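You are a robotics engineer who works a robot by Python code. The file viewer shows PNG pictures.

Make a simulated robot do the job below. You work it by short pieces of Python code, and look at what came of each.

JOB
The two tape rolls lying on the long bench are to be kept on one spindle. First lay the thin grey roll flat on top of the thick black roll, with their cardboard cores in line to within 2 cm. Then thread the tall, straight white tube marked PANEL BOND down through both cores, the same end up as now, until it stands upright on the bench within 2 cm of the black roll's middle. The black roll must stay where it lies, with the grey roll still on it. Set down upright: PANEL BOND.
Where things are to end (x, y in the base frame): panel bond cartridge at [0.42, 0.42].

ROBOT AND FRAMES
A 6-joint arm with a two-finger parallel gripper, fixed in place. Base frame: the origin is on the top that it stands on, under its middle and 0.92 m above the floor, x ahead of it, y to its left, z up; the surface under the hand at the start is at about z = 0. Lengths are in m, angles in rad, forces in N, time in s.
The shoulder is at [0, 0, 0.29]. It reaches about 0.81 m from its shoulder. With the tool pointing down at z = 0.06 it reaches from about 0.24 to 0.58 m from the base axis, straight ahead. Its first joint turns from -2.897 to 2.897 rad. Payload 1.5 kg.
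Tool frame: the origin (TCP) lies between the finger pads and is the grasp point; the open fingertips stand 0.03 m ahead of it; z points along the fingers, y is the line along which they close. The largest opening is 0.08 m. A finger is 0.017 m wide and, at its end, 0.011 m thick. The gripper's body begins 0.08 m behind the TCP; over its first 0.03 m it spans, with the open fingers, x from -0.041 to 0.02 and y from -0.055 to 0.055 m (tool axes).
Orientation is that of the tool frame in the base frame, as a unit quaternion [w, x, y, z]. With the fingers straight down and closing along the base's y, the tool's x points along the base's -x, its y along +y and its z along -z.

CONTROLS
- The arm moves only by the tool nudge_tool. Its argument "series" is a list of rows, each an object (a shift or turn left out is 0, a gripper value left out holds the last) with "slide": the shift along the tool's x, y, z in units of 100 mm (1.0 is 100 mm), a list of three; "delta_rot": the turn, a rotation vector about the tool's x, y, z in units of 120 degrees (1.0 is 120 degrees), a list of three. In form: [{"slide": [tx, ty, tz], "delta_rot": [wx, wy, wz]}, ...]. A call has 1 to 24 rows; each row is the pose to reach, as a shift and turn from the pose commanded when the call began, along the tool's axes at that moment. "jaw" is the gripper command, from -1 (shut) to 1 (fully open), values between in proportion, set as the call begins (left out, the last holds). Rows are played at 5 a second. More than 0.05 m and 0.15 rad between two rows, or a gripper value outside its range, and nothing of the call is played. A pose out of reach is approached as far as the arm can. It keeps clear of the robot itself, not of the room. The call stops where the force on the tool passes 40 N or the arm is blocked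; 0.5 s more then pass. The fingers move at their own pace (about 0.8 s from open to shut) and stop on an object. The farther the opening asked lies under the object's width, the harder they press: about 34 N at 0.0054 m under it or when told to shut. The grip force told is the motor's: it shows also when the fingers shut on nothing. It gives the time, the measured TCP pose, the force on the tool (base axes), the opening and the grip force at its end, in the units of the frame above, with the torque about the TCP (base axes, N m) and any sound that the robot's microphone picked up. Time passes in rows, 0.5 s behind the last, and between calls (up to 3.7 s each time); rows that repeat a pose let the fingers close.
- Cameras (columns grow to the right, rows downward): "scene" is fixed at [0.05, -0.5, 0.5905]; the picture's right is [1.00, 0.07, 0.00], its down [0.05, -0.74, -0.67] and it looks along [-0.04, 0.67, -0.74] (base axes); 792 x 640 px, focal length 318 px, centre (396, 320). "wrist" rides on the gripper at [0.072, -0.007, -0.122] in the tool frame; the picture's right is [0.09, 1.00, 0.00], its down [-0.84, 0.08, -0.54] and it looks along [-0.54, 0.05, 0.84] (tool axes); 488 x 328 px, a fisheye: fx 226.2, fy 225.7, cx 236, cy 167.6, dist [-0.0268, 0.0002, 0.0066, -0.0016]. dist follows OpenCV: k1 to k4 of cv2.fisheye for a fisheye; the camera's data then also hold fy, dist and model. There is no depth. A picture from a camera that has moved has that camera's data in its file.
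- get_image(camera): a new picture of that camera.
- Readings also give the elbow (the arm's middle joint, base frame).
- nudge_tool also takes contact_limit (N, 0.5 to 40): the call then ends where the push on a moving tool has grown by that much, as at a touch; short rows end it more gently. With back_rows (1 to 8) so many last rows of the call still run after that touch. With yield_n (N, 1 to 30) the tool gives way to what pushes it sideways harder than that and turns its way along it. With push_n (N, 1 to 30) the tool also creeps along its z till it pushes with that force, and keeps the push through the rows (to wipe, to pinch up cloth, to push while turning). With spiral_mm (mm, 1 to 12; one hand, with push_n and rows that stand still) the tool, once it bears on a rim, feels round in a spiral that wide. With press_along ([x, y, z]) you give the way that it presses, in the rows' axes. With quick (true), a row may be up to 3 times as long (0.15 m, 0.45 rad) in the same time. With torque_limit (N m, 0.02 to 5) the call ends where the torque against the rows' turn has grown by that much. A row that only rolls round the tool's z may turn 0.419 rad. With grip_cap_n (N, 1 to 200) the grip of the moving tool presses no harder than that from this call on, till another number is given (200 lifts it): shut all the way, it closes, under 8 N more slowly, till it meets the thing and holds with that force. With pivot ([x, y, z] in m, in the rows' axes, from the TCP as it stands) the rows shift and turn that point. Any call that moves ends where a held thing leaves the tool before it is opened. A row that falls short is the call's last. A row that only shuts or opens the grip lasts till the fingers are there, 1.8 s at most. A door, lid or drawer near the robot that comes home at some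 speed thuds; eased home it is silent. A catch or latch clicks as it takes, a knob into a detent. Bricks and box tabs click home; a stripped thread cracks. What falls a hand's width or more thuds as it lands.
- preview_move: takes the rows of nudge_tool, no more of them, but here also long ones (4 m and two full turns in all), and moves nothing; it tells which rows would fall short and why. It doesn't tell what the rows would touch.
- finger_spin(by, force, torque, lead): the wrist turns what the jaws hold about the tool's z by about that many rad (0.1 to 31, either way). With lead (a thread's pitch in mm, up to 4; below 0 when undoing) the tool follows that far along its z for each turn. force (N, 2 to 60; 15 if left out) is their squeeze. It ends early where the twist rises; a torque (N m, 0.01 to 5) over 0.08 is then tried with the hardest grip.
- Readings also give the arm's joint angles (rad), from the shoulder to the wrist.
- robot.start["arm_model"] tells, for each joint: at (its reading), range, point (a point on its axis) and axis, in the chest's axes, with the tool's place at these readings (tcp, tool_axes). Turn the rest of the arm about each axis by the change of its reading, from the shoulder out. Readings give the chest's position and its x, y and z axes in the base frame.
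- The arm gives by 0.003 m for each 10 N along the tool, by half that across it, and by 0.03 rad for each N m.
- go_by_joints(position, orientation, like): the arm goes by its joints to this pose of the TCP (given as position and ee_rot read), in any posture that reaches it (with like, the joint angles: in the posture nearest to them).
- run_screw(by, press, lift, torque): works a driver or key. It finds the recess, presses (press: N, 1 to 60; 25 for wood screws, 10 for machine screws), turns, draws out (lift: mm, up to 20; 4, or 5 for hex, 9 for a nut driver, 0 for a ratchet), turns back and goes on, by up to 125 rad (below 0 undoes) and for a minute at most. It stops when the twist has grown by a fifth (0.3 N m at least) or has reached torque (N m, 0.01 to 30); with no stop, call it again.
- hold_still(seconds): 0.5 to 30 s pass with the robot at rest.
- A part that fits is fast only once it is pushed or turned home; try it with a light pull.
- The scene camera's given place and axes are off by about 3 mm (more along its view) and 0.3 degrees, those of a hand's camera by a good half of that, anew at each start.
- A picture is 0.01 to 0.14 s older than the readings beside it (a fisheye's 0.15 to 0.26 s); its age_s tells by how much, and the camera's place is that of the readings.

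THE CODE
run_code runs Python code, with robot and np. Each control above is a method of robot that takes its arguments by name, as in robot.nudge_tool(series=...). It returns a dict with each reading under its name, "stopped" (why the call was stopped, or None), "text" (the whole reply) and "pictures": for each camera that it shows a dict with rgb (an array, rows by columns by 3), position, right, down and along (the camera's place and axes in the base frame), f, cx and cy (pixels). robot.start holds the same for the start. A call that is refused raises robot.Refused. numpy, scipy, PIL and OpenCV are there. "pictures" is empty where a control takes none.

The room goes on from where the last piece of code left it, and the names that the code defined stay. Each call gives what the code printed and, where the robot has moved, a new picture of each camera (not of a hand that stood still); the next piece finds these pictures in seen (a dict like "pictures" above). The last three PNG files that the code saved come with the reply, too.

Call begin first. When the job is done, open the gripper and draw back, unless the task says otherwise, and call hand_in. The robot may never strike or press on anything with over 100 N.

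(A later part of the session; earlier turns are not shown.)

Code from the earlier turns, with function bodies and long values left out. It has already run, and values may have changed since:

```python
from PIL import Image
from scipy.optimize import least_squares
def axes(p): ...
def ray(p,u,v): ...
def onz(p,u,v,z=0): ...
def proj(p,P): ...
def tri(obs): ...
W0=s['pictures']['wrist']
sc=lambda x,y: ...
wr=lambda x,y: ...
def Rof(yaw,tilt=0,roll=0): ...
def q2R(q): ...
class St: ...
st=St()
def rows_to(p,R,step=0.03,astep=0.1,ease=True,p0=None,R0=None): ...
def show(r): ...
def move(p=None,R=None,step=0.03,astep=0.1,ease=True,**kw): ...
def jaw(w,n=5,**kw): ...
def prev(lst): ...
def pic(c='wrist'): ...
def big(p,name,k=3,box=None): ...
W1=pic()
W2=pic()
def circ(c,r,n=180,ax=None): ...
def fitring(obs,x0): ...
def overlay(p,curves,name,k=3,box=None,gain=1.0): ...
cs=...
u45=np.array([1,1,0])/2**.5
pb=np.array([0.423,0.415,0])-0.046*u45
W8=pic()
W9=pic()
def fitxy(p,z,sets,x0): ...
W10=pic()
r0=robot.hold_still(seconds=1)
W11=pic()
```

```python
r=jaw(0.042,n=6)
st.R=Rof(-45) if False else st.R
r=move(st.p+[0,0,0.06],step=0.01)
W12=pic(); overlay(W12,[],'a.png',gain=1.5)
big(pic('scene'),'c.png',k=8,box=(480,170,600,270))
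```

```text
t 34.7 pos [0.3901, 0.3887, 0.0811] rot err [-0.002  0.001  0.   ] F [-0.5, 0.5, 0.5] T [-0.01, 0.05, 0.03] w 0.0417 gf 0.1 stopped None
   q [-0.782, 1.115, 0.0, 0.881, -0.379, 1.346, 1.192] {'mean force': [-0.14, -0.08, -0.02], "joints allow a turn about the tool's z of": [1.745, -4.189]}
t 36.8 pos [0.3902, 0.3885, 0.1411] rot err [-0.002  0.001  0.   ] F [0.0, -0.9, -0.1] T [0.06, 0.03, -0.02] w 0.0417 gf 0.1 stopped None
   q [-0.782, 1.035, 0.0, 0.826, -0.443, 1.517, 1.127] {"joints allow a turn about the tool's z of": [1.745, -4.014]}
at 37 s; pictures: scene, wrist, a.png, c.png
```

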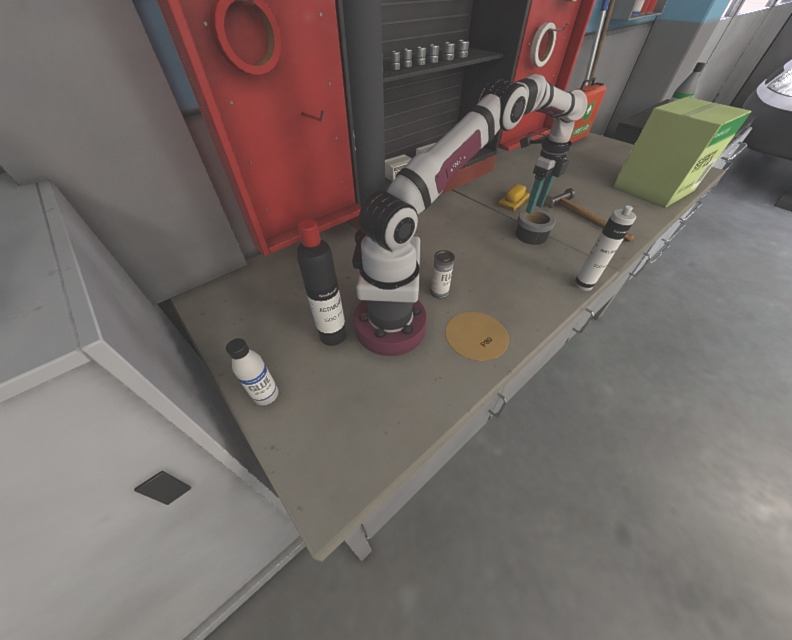

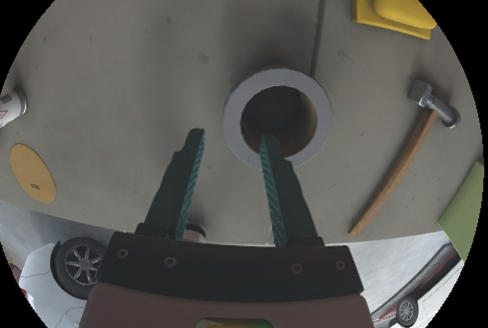

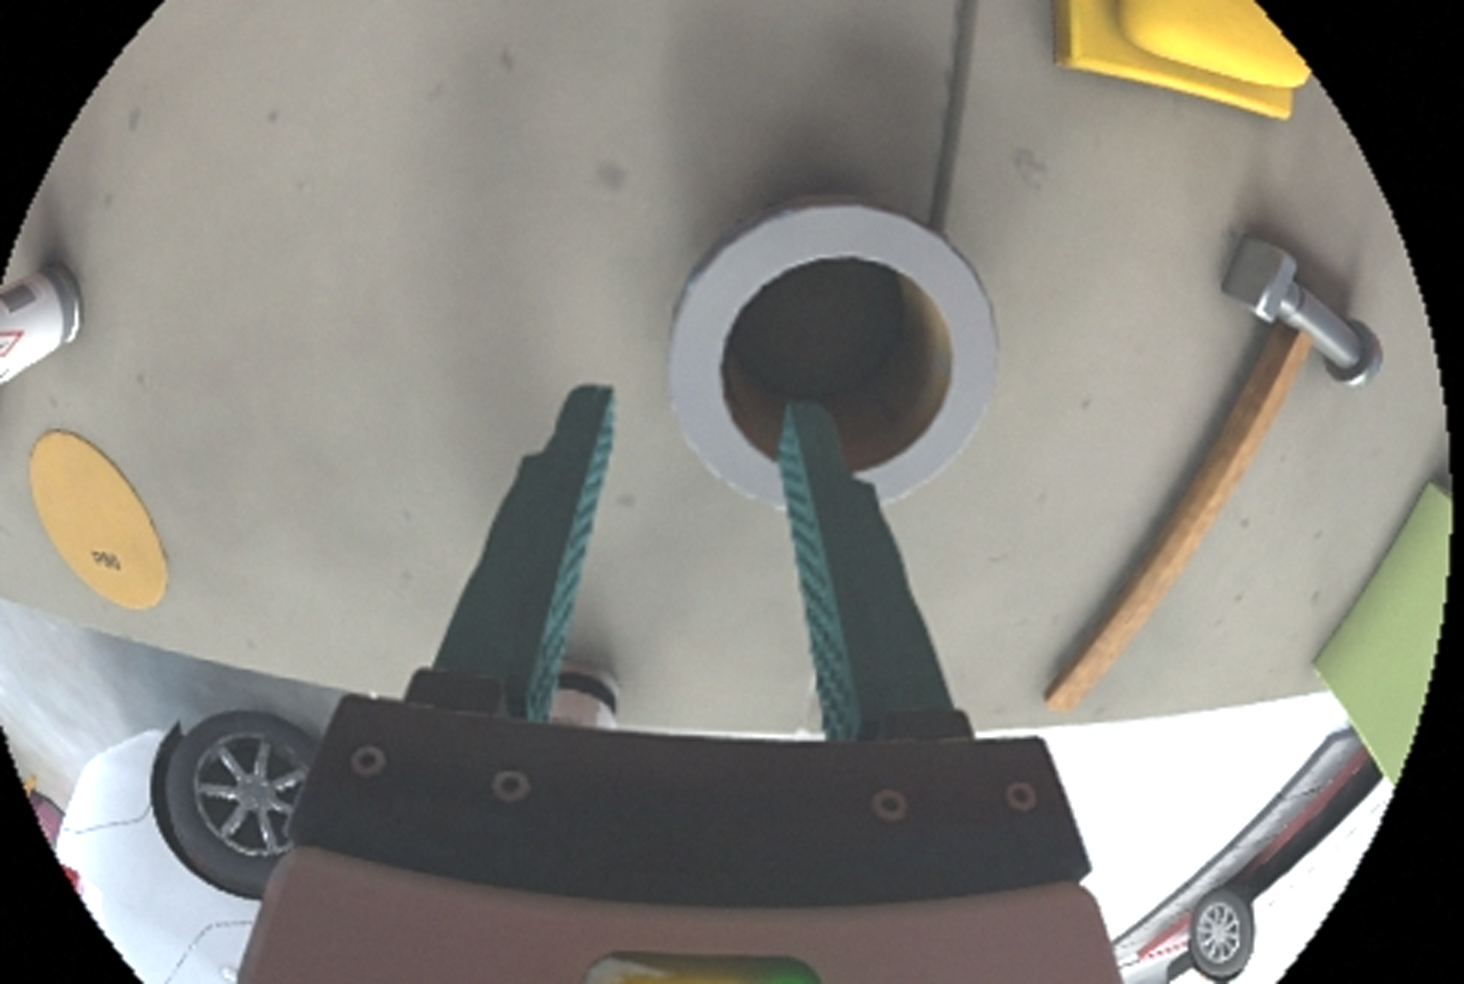

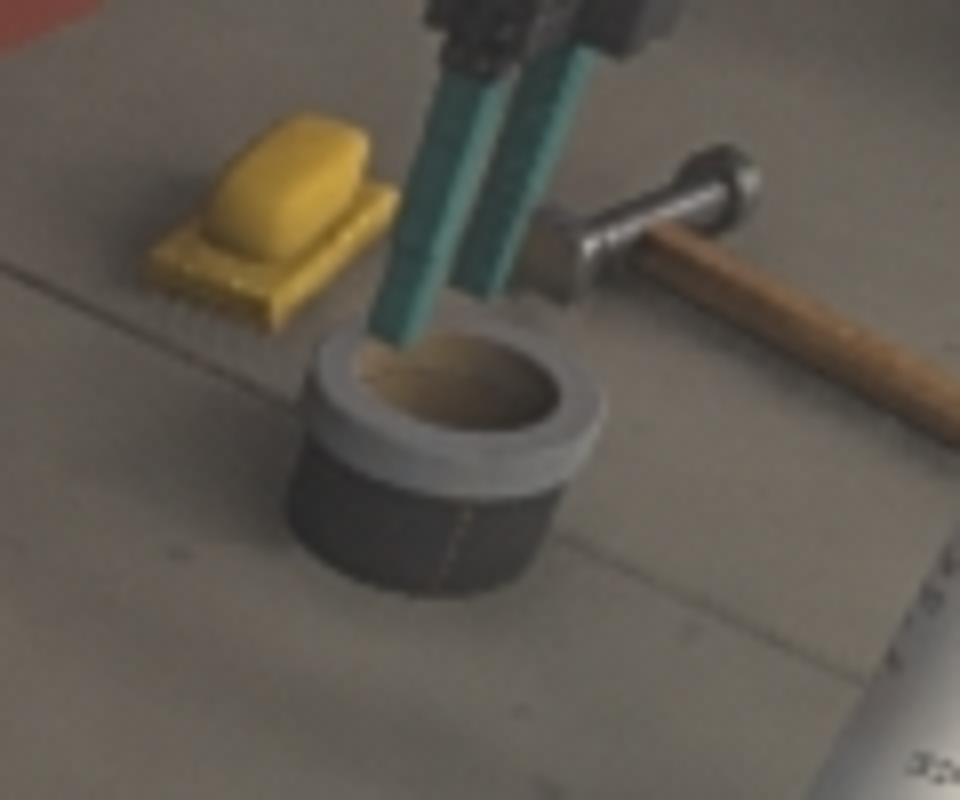

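```python
def pol(r,az,z): return np.array([r*np.cos(np.radians(az)),r*np.sin(np.radians(az)),z])
TI=27
r=move([0.37,0.37,0.19],Rof(-45),jaw=1,grip_cap_n=200)
prev([(pol(0.55,44.7,0.2),Rof(44.7,TI)),(pol(0.595,44.7,0.28),Rof(44.7,TI)),(pol(0.595,44.7,0.17),Rof(44.7,TI)),(pol(0.43,44.7,0.22),Rof(44.7,TI)),(pol(0.44,19.8,0.22),Rof(19.8,TI)),(pol(0.55,19.8,0.18),Rof(19.8,TI))])
r=move(pol(0.57,44.7,0.2),Rof(44.7,TI),astep=0.11)
W13=pic(); overlay(W13,[],'a.png',gain=1.3)
```

```text
t 37.9 pos [0.3709, 0.369, 0.1902] rot err [ 0.001 -0.003 -0.004] F [0.4, -0.3, 0.5] T [-0.01, 0.0, -0.04] w 0.0797 gf 0.1 stopped None
   q [-0.784, 0.862, 0.0, 0.988, -0.452, 1.541, 1.11] {"joints allow a turn about the tool's z of": [1.745, -4.014]}
every row is in reach
t 43.0 pos [0.406, 0.4019, 0.1994] rot err [-0.001  0.001 -0.   ] F [-0.4, 0.0, -0.1] T [0.01, -0.01, 0.01] w 0.0797 gf 0.0 stopped None
   q [-0.778, 0.663, 0.0, 1.408, -0.178, 0.698, -0.183] {"joints allow a turn about the tool's z of": [3.142, -2.793]}
at 43 s; pictures: scene, wrist, a.png
```

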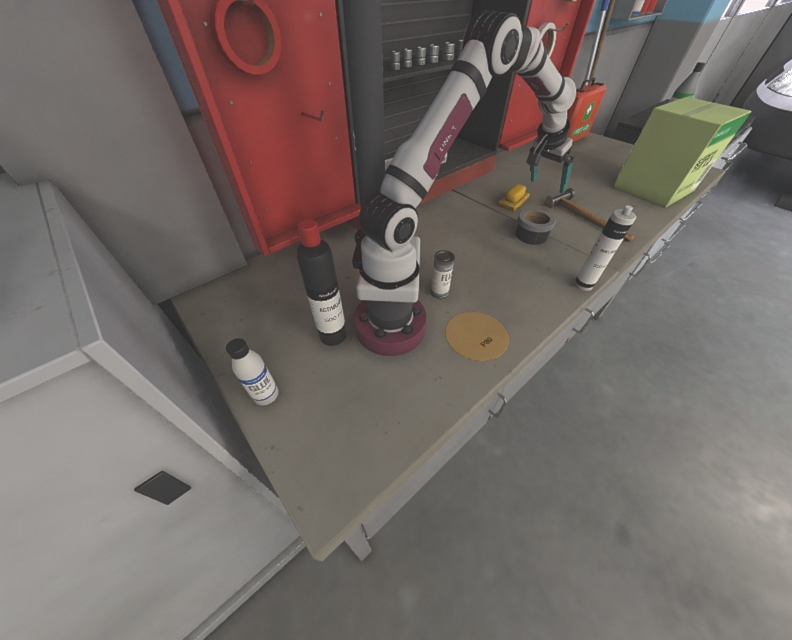

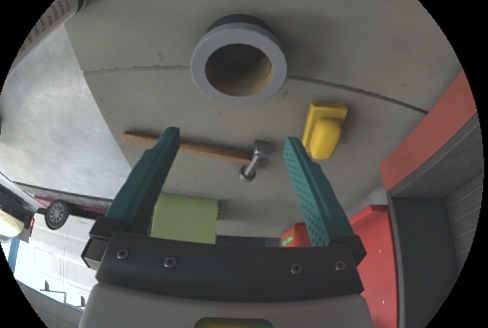

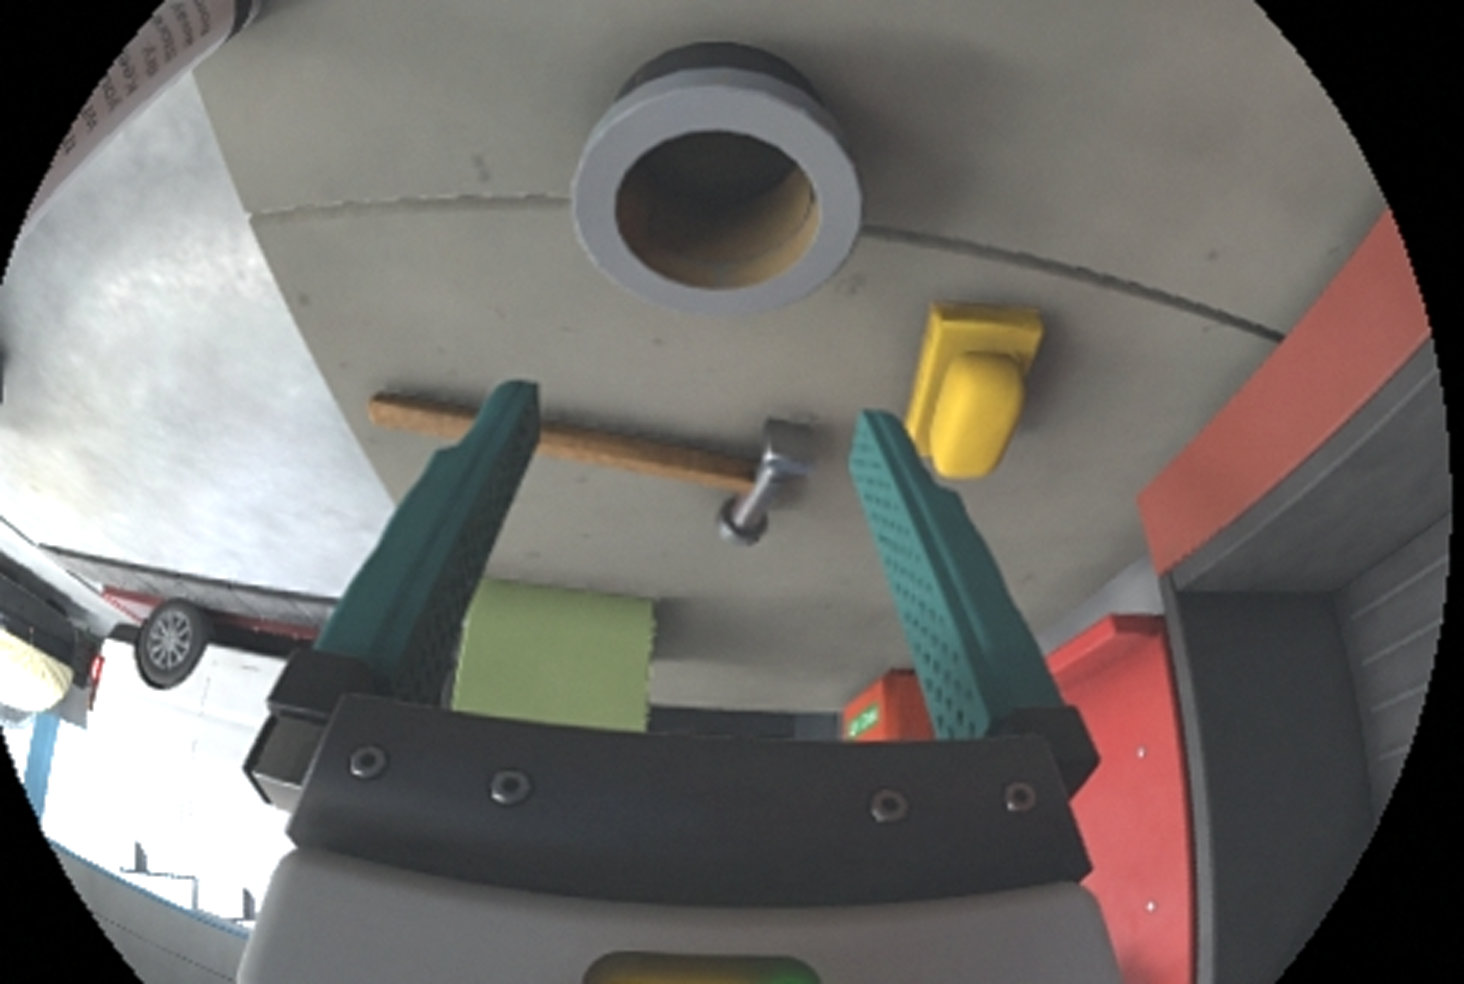

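```python
print(fitxy(W13,0.067,[(0.054,0,[(574,200),(861,205),(718,84),(718,314)]),(0.0378,0,[(615,208),(819,210),(718,130),(718,289)])],[.42,.42]))
print(fitxy(W12,0.067,[(0.054,0,[(669,360),(997,350),(845,205)]),(0.0378,0,[(722,370),(952,360),(845,256)])],[.42,.42]))
r=move(pol(0.44,40,0.22),Rof(40,TI))
W14=pic(); big(W14,'a.png')
r=move(pol(0.44,19.8,0.22),Rof(19.8,TI))
W15=pic(); big(W15,'b.png')
```

```text
(array([0.4254, 0.4194]), array([-0.0013, -0.0013,  0.0002, -0.0019, -0.0004, -0.0005, -0.0016,
        0.0001]))
(array([0.4218, 0.4172]), array([-0.0004, -0.0006, -0.0002, -0.0007, -0.0005,  0.0004]))
t 44.7 pos [0.3391, 0.2842, 0.2194] rot err [-0.003  0.004 -0.006] F [0.2, 0.0, 0.8] T [0.04, 0.02, -0.03] w 0.0797 gf 0.0 stopped None
   q [-0.695, 0.251, 0.0, 1.998, -0.113, 0.492, -0.145] {"joints allow a turn about the tool's z of": [3.142, -2.793]}
t 46.7 pos [0.4166, 0.149, 0.2205] rot err [-0.004  0.004 -0.007] F [-0.8, 0.2, 0.0] T [0.01, -0.04, -0.01] w 0.0797 gf 0.1 stopped None
   q [-0.34, 0.25, 0.0, 2.0, -0.108, 0.49, -0.15] {"joints allow a turn about the tool's z of": [3.142, -2.793]}
at 47 s; pictures: scene, wrist, a.png, b.png
```

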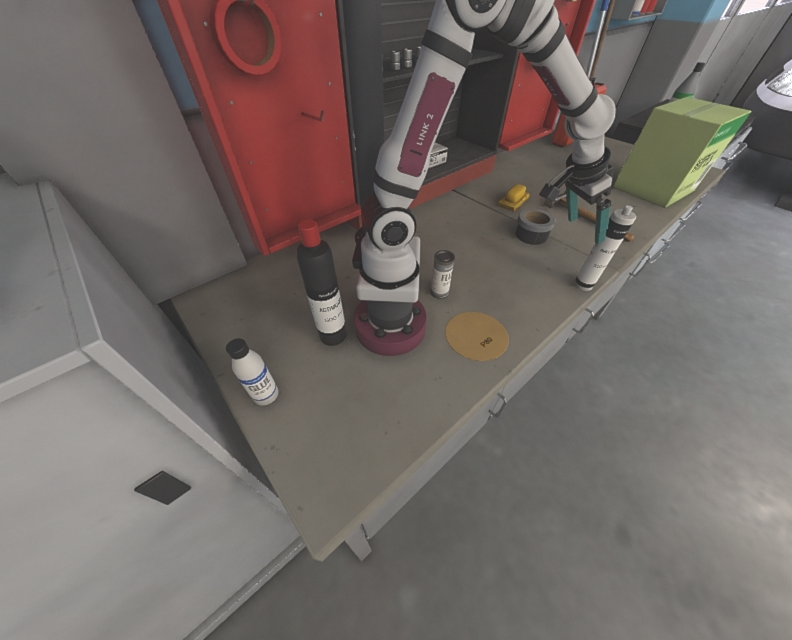

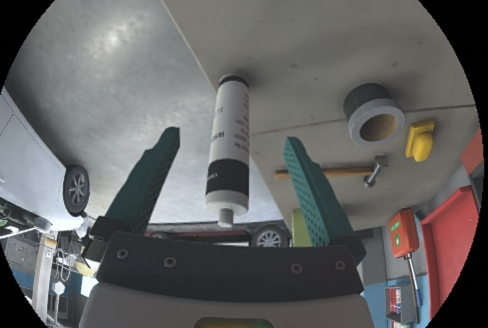

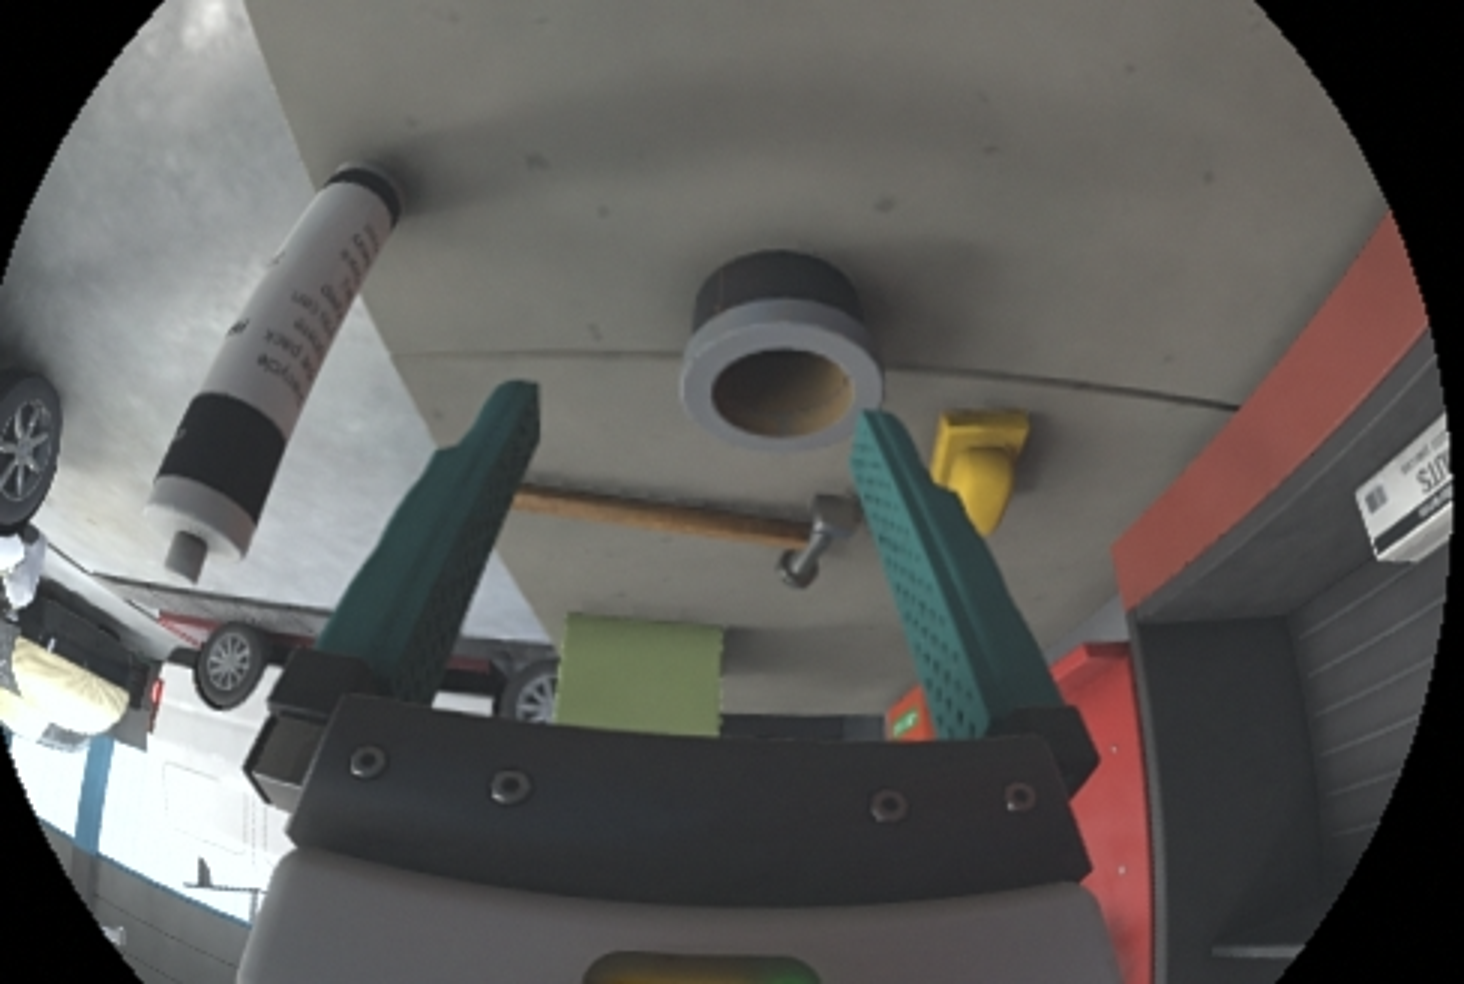

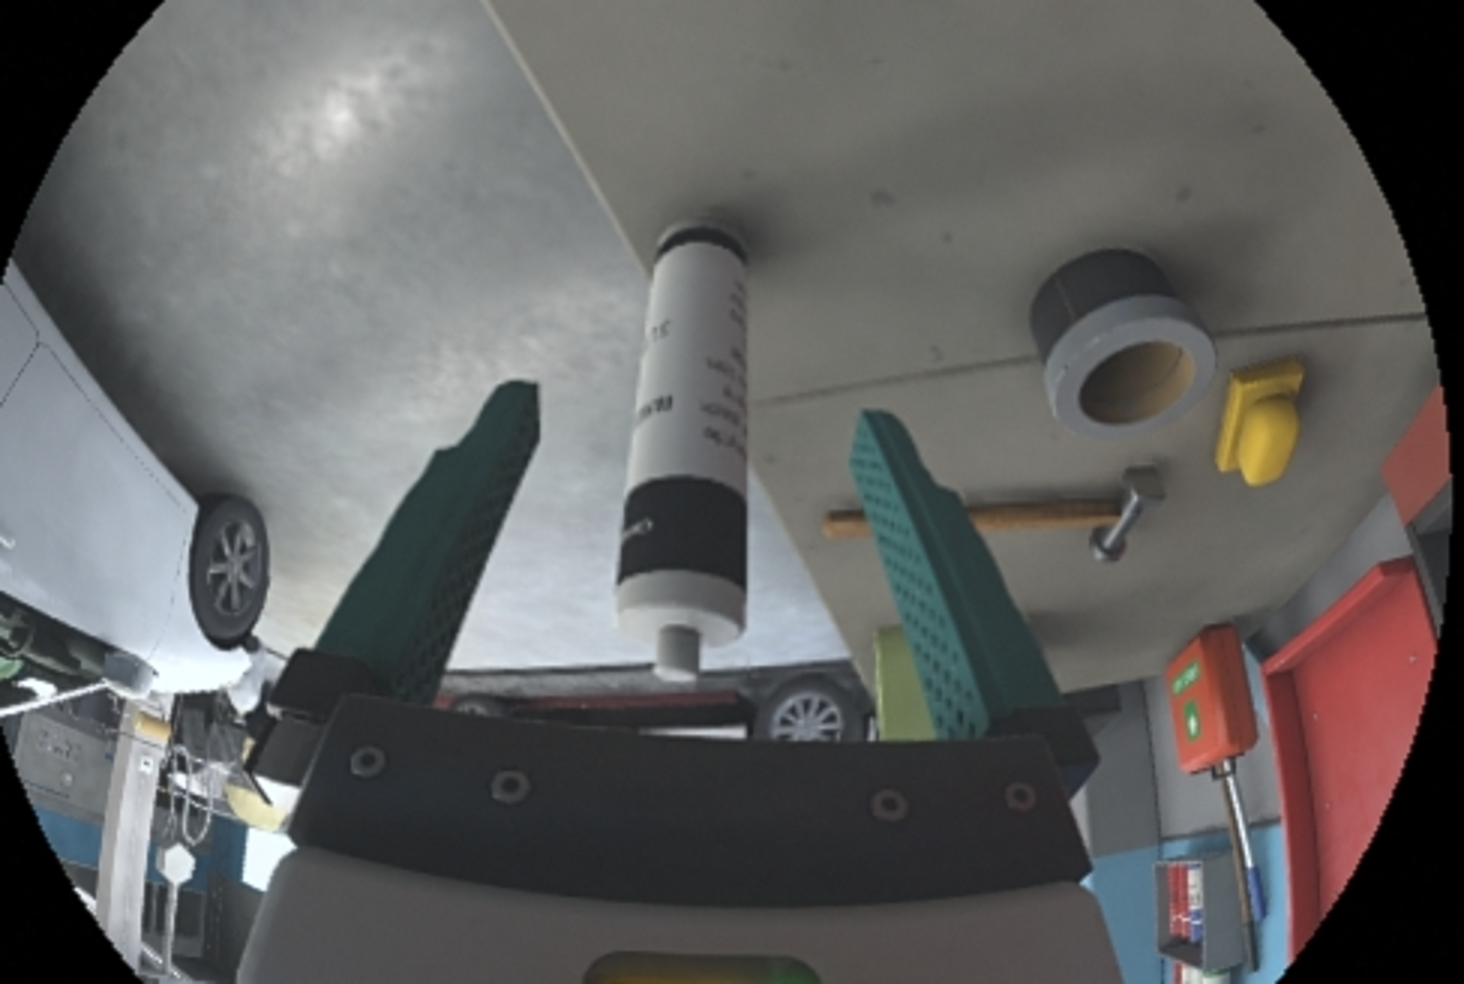

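```python
print('tip',tri([(W14,*wr(181,574)),(W15,*wr(677,674))]))
print('shoulder',tri([(W14,*wr(196,535)),(W15,*wr(680,622)),(W0,*wr(679,712))]))
def sil(obs,x0):
    def f(x):
        out=[]
        for p,pts in obs:
            for q in pts:
                d=ray(p,*wr(*q)); o=np.array(p['position']); n=np.cross(d,[0,0,1]); n/=np.linalg.norm(n)
                out.append(abs(n@(np.array([x[0],x[1],0])-o))-x[2])
        return np.array(out)
    r=least_squares(f,x0); return r.x,r.fun
T=sil([(W15,[(617,583),(746,590),(626,495),(747,500),(654,265),(747,268)]),(W14,[(155,480),(256,526),(191,402),(287,440),(328,183),(397,222)]),(W1,[(80,361),(131,455),(0,408),(68,518)]),(W0,[(638,685),(722,685)])],[0.518,0.186,0.025])
print(T)
t=T[0]
ct=[circ([t[0],t[1],z],t[2],40) for z in (0,0.165,0.2,0.215)]
a=overlay(W15,ct,None,box=(170,50,300,250));b_=overlay(W14,ct,None,box=(30,30,160,230));c=overlay(W1,ct,None,box=(0,30,130,230))
Image.fromarray(np.hstack([a,b_,c])).save('a.png')
```

```text
tip (array([0.5272, 0.1877, 0.228 ]), [array([-0.1,  0.6]), array([ 0. , -0.7])])
shoulder (array([0.5175, 0.1863, 0.2115]), [array([-1.3, -2. ]), array([ 2.2, -0.4]), array([0.1, 1.5])])
(array([0.5281, 0.1869, 0.0244]), array([-0.0005,  0.0009, -0.0001,  0.0008,  0.0016, -0.0001, -0.0001,
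        0.0003,  0.0001, -0.0004, -0.0001, -0.    , -0.002 , -0.0011,
        0.0005,  0.0004,  0.0005, -0.0005]))
at 47 s; pictures: a.png
```

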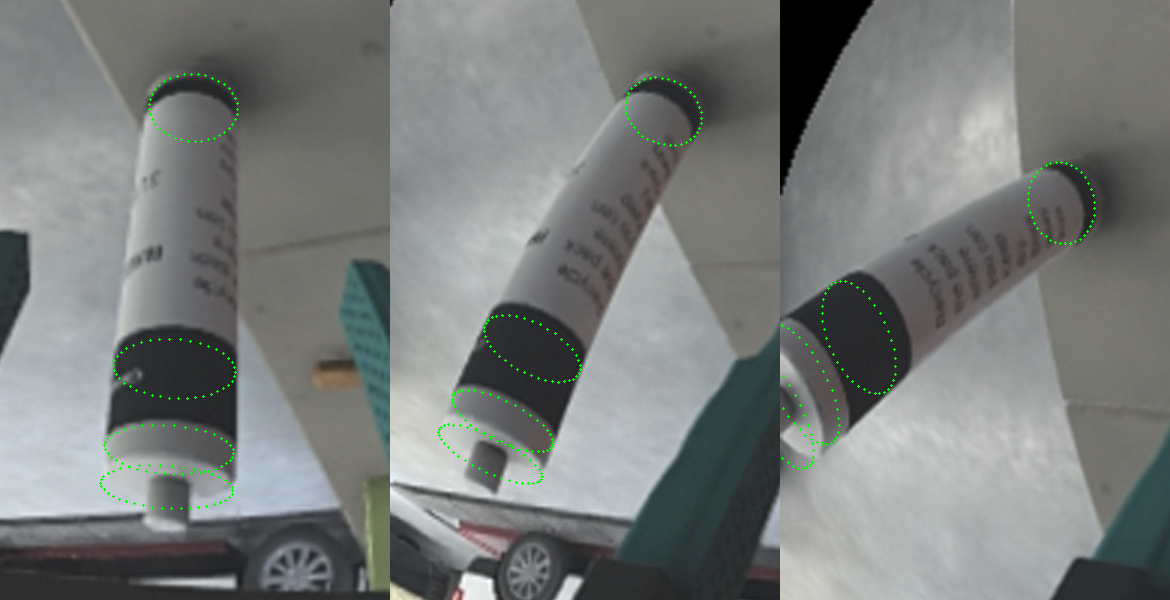

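```python
AZ=19.6
r=move(pol(0.505,AZ,0.18),Rof(AZ,TI),step=0.012)
W16=pic(); overlay(W16,ct,'a.png')
```

```text
t 49.1 pos [0.4777, 0.1696, 0.1816] rot err [ 0.002  0.003 -0.004] F [0.0, 0.8, 0.1] T [0.03, 0.0, 0.04] w 0.0797 gf 0.0 stopped None
   q [-0.342, 0.504, 0.0, 1.763, -0.124, 0.471, -0.12] {"joints allow a turn about the tool's z of": [3.142, -2.793]}
at 49 s; pictures: scene, wrist, a.png
```

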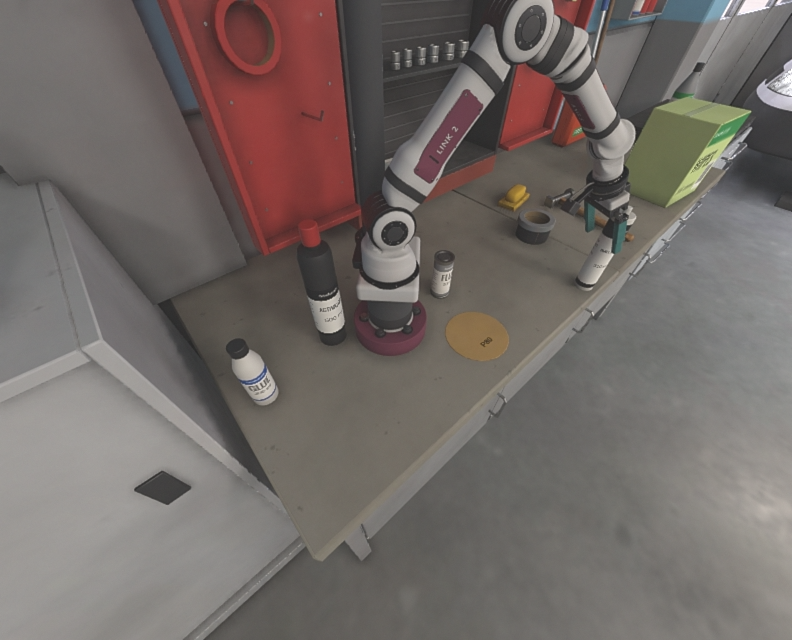

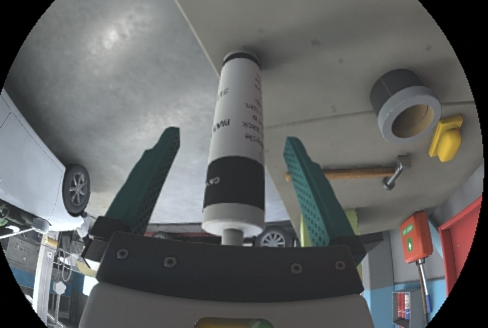

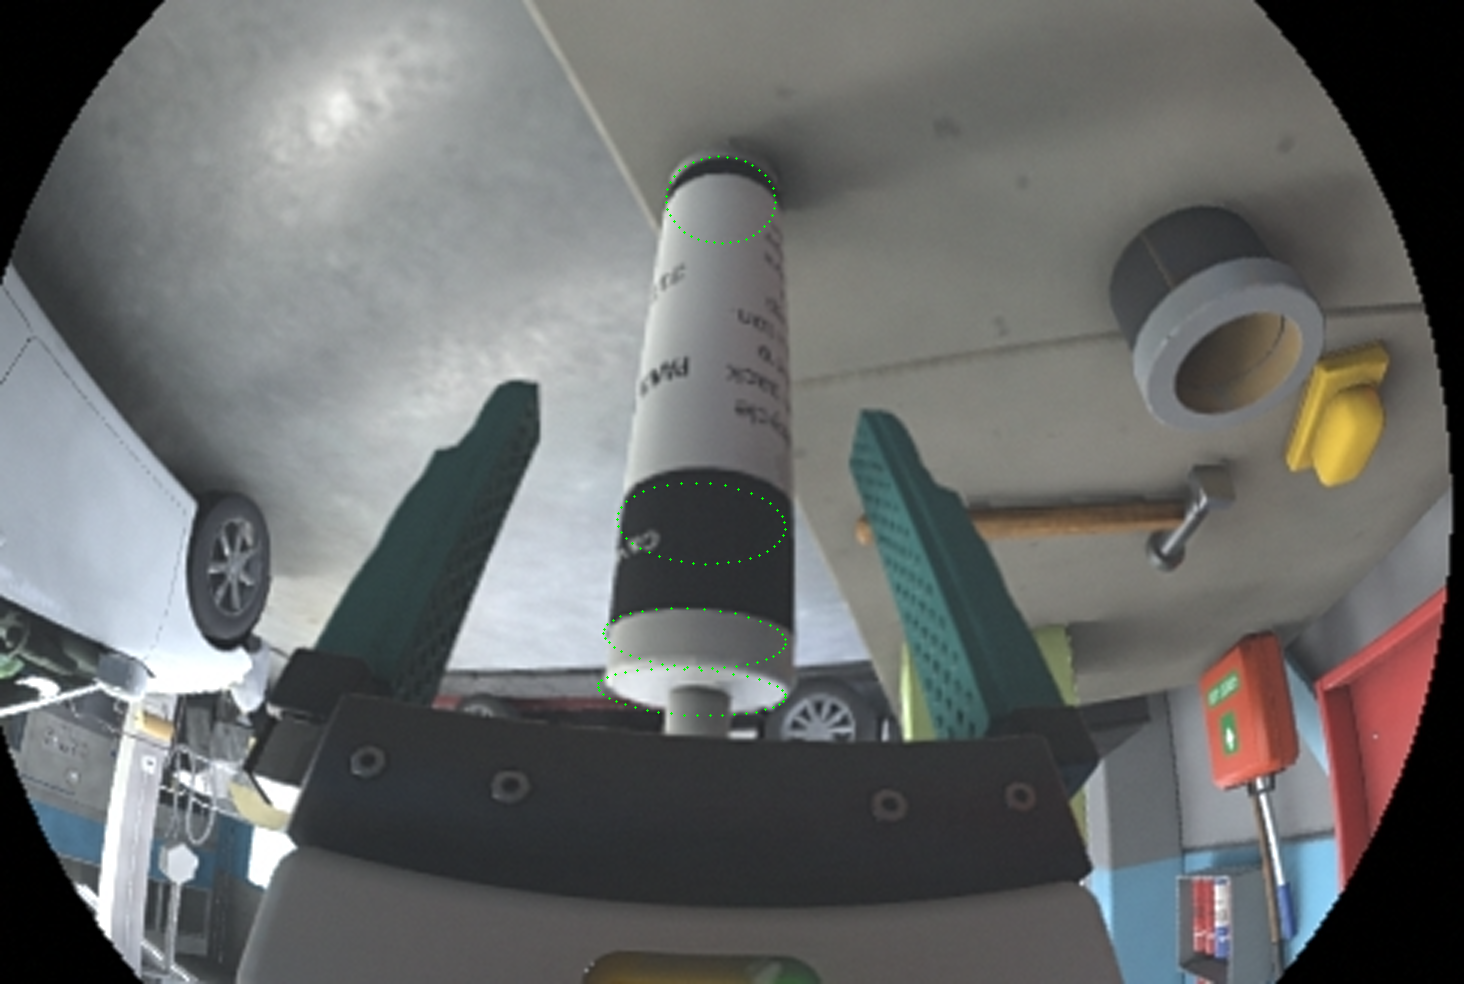

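```python
r=move(pol(0.5545,19.7,0.177),Rof(19.7,TI),step=0.008,contact_limit=3)
W17=pic(); 
Rm=q2R(r['ee_rot']); pm=np.array(r['position'])
fl=[np.array([pm+Rm@[x,y,z] for z in np.linspace(-0.07,0.03,21)]) for x in (0.0085,-0.0085) for y in (-0.04,0.04)]
overlay(W17,ct+fl,'a.png')
big(pic('scene'),'c.png',k=6,box=(540,150,690,310))
```

```text
t 51.8 pos [0.5232, 0.1881, 0.1779] rot err [ 0.003  0.003 -0.002] F [-0.2, 0.0, 0.0] T [-0.01, 0.0, 0.0] w 0.0797 gf 0.1 stopped None
   q [-0.346, 0.651, 0.0, 1.513, -0.157, 0.592, -0.147] {"joints allow a turn about the tool's z of": [3.142, -2.793]}
at 52 s; pictures: scene, wrist, a.png, c.png
```

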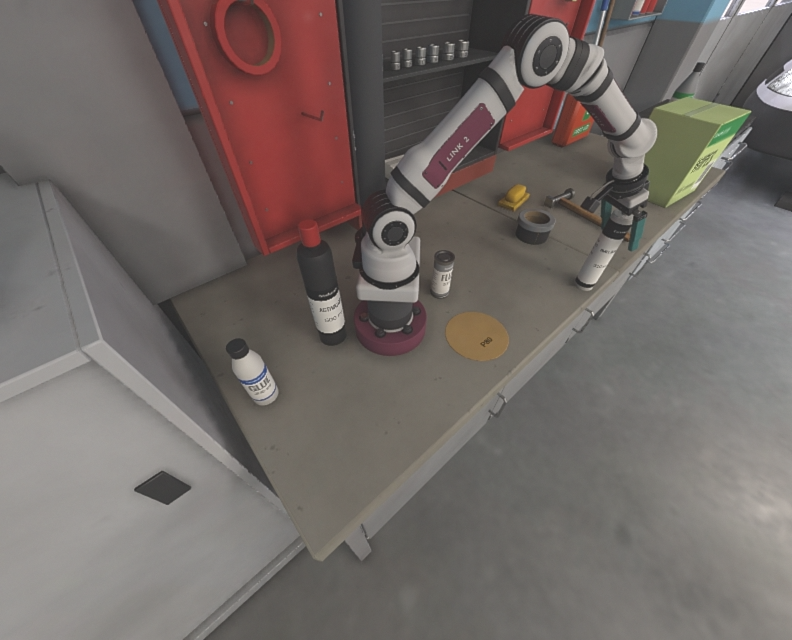

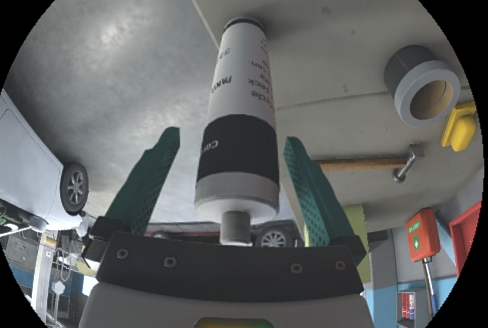

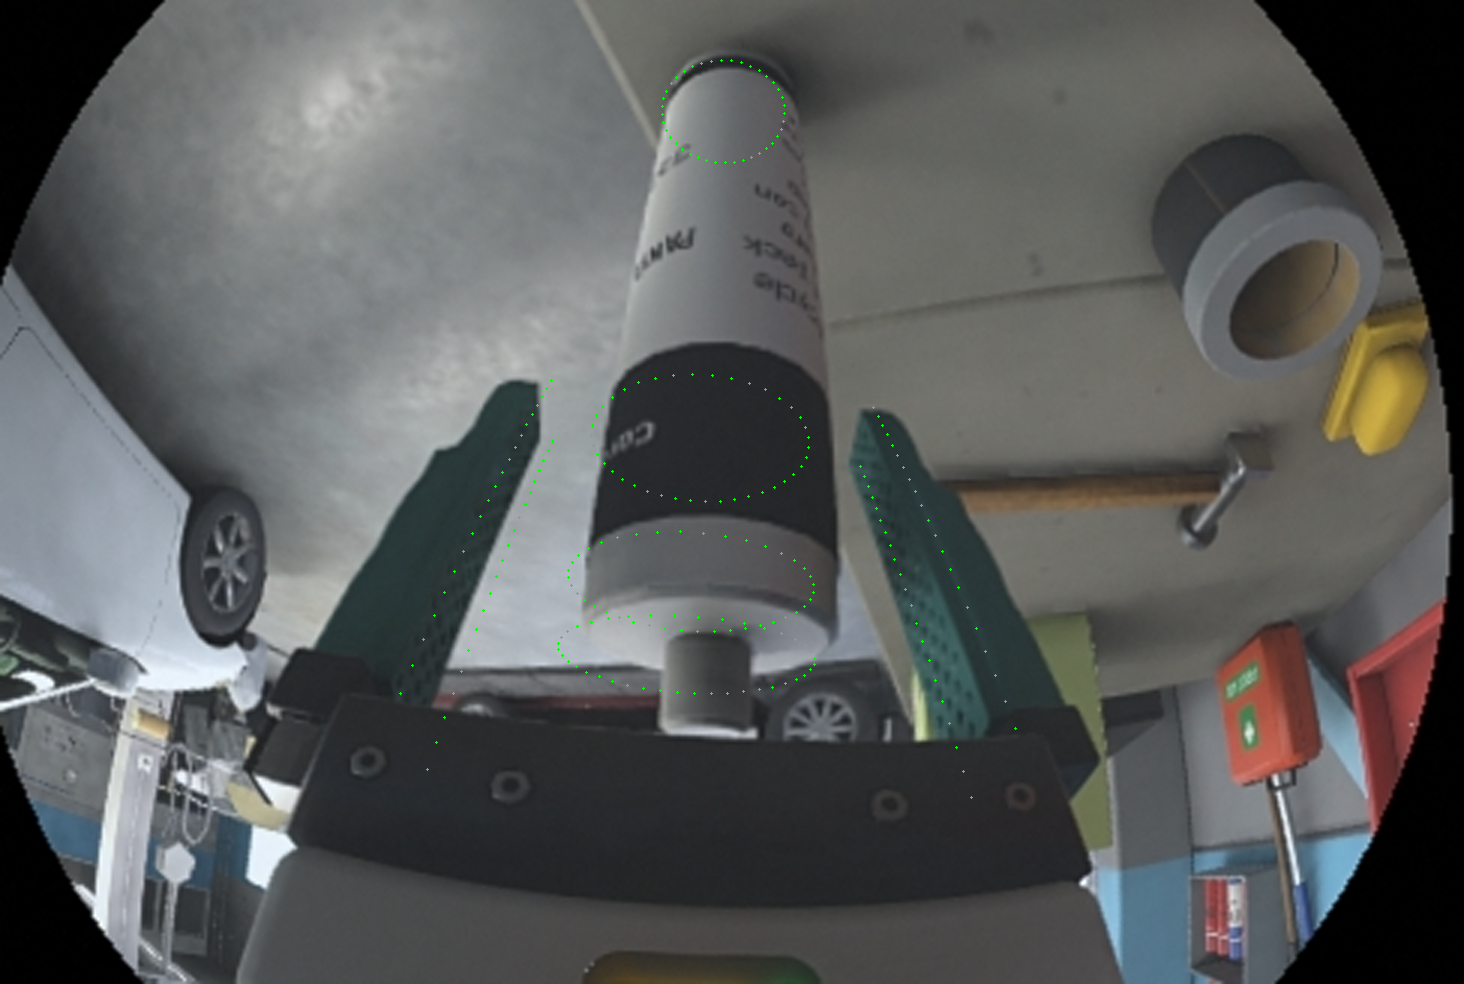

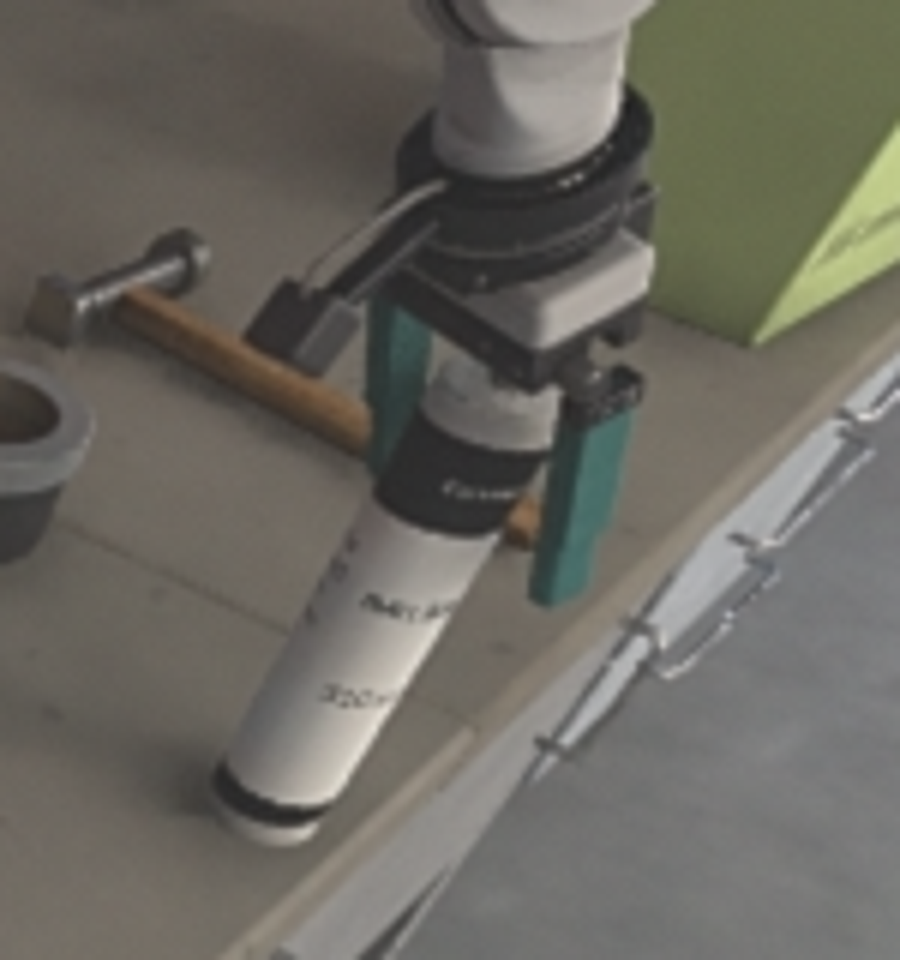

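```python
def toolray(p,q,pm,Rm): return Rm.T@(np.array(p['position'])-pm), Rm.T@ray(p,*wr(*q))
def on_x(p,q,x,pm,Rm):
    o,d=toolray(p,q,pm,Rm); return o+d*(x-o[0])/d[0]
for q in [(540,440),(500,530),(436,700),(850,462),(880,555),(937,735)]: print(q,on_x(W17,q,-0.0085,pm,Rm))
T2=sil([(W17,[(586,600),(838,600),(594,510),(834,510),(613,385),(827,390)])],[0.524,0.187,0.025]); print(T2)
T3=sil([(W17,[(665,100),(797,105),(640,240),(812,240)])],[0.524,0.187,0.025]); print(T3)
for T_ in (T2,T3): print(Rm.T@(np.array([*T_[0][:2],pm[2]])-pm))
def silr(obs,rad,x0):
    def f(x):
        out=[]
        for p,pts in obs:
            for q in pts:
                d=ray(p,*wr(*q)); o=np.array(p['position']); n=np.cross(d,[0,0,1]); n/=np.linalg.norm(n)
                out.append(abs(n@(np.array([x[0],x[1],0])-o))-rad)
        return np.array(out)
    r=least_squares(f,x0); return r.x,r.fun
for rad in (0.0235,0.0245,0.025):
    x,_=silr([(W17,[(586,600),(838,600),(594,510),(834,510),(613,385),(827,390)])],rad,[0.524,0.187]); print(rad,x,Rm.T@(np.array([*x,pm[2]])-pm))
```

```text
(540, 440) [-0.0085 -0.0431  0.03  ]
(500, 530) [-0.0085 -0.043  -0.0103]
(436, 700) [-0.0085 -0.0423 -0.0569]
(850, 462) [-0.0085  0.0375  0.0317]
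(880, 555) [-0.0085  0.037  -0.0089]
(937, 735) [-0.0085  0.0372 -0.0574]
(array([0.4126, 0.1412, 0.    ]), array([-0., -0., -0., -0., -0., -0.]))
(array([ 0.4126,  0.1412, -0.    ]), array([0., 0., 0., 0.]))
[ 0.107  -0.0068 -0.0542]
[ 0.107  -0.0068 -0.0542]
0.0235 [0.5196 0.1878] [ 0.0031  0.001  -0.0016]
0.0245 [0.5241 0.1898] [-0.0013  0.0013  0.0006]
0.025 [0.5264 0.1908] [-0.0035  0.0015  0.0018]
at 52 s; pictures: none, as the robot has not moved
```

```python
r=move(st.p+st.R@[0,0.004,0],step=0.003)
r=jaw(0.058,n=3)
W18=pic(); big(W18,'a.png')
```

```text
t 52.4 pos [0.5205, 0.1915, 0.1782] rot err [ 0.003  0.003 -0.002] F [0.0, 0.2, -0.2] T [-0.03, 0.0, 0.01] w 0.0797 gf 0.2 stopped None
   q [-0.354, 0.649, 0.0, 1.517, -0.164, 0.588, -0.131] {"joints allow a turn about the tool's z of": [3.142, -2.793]}
t 53.6 pos [0.5205, 0.1915, 0.1781] rot err [ 0.003  0.003 -0.002] F [-0.3, -0.2, -0.2] T [0.02, 0.0, 0.01] w 0.0579 gf 0.1 stopped None
   q [-0.354, 0.649, 0.0, 1.517, -0.164, 0.588, -0.131] {'mean force': [-0.14, 0.06, 0.19], "joints allow a turn about the tool's z of": [3.142, -2.793]}
at 54 s; pictures: scene, wrist, a.png
```

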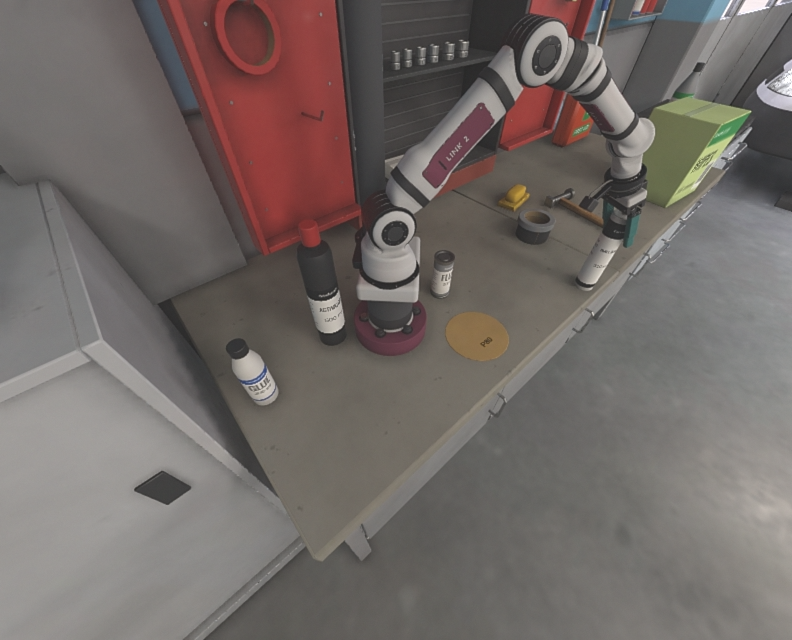

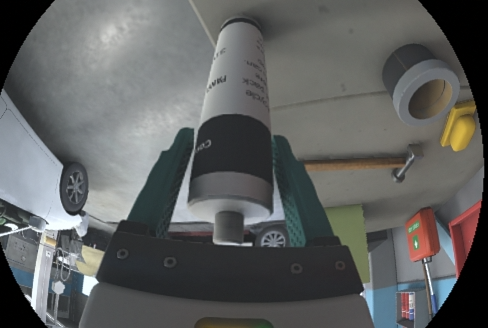

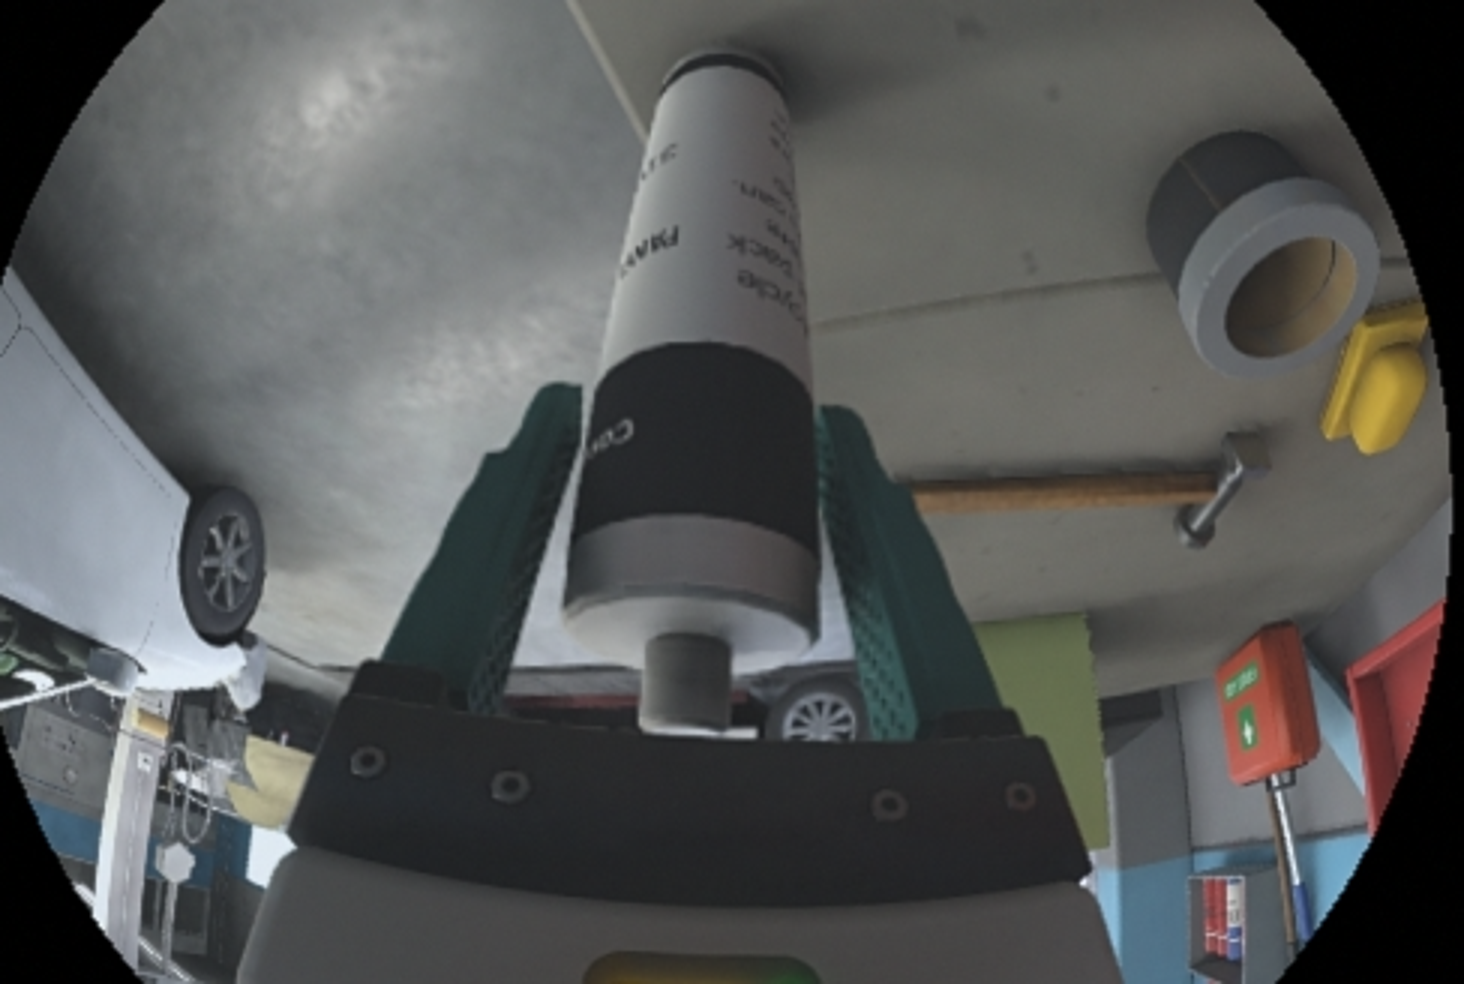

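```python
r=jaw(0,n=8,grip_cap_n=30)
pgr=np.array(r['position']); Rgr=q2R(r['ee_rot']); cmd_gr=(st.p.copy(),st.R.copy())
W19=pic(); big(W19,'a.png')
r=move(st.p+[0,0,0.02],step=0.005)
r0=robot.hold_still(seconds=1); show(r0)
W20=pic(); big(W20,'b.png')
```

```text
t 55.8 pos [0.5205, 0.1917, 0.1781] rot err [ 0.003  0.003 -0.002] F [0.1, 0.2, 0.2] T [0.01, 0.01, 0.04] w 0.0474 gf 29.8 stopped None
   q [-0.354, 0.649, 0.0, 1.517, -0.166, 0.586, -0.129] {'mean force': [-0.02, 0.28, -0.07], "joints allow a turn about the tool's z of": [3.142, -2.793]}
t 57.3 pos [0.5214, 0.1905, 0.1964] rot err [ 0.003  0.001 -0.002] F [-0.5, 0.3, -3.6] T [0.02, -0.04, 0.02] w 0.0474 gf 31.0 stopped None
   q [-0.354, 0.623, 0.0, 1.489, -0.182, 0.651, -0.148] {"joints allow a turn about the tool's z of": [3.142, -2.793]}
t 58.3 pos [0.5213, 0.1905, 0.1962] rot err [ 0.003  0.001 -0.002] F [-0.6, 0.5, -4.1] T [0.0, 0.01, -0.01] w 0.0474 gf 30.5 stopped None
   q [-0.354, 0.623, 0.0, 1.491, -0.182, 0.651, -0.148] {'mean force': [0.02, 0.22, -4.33]}
at 58 s; pictures: scene, wrist, a.png, b.png
```

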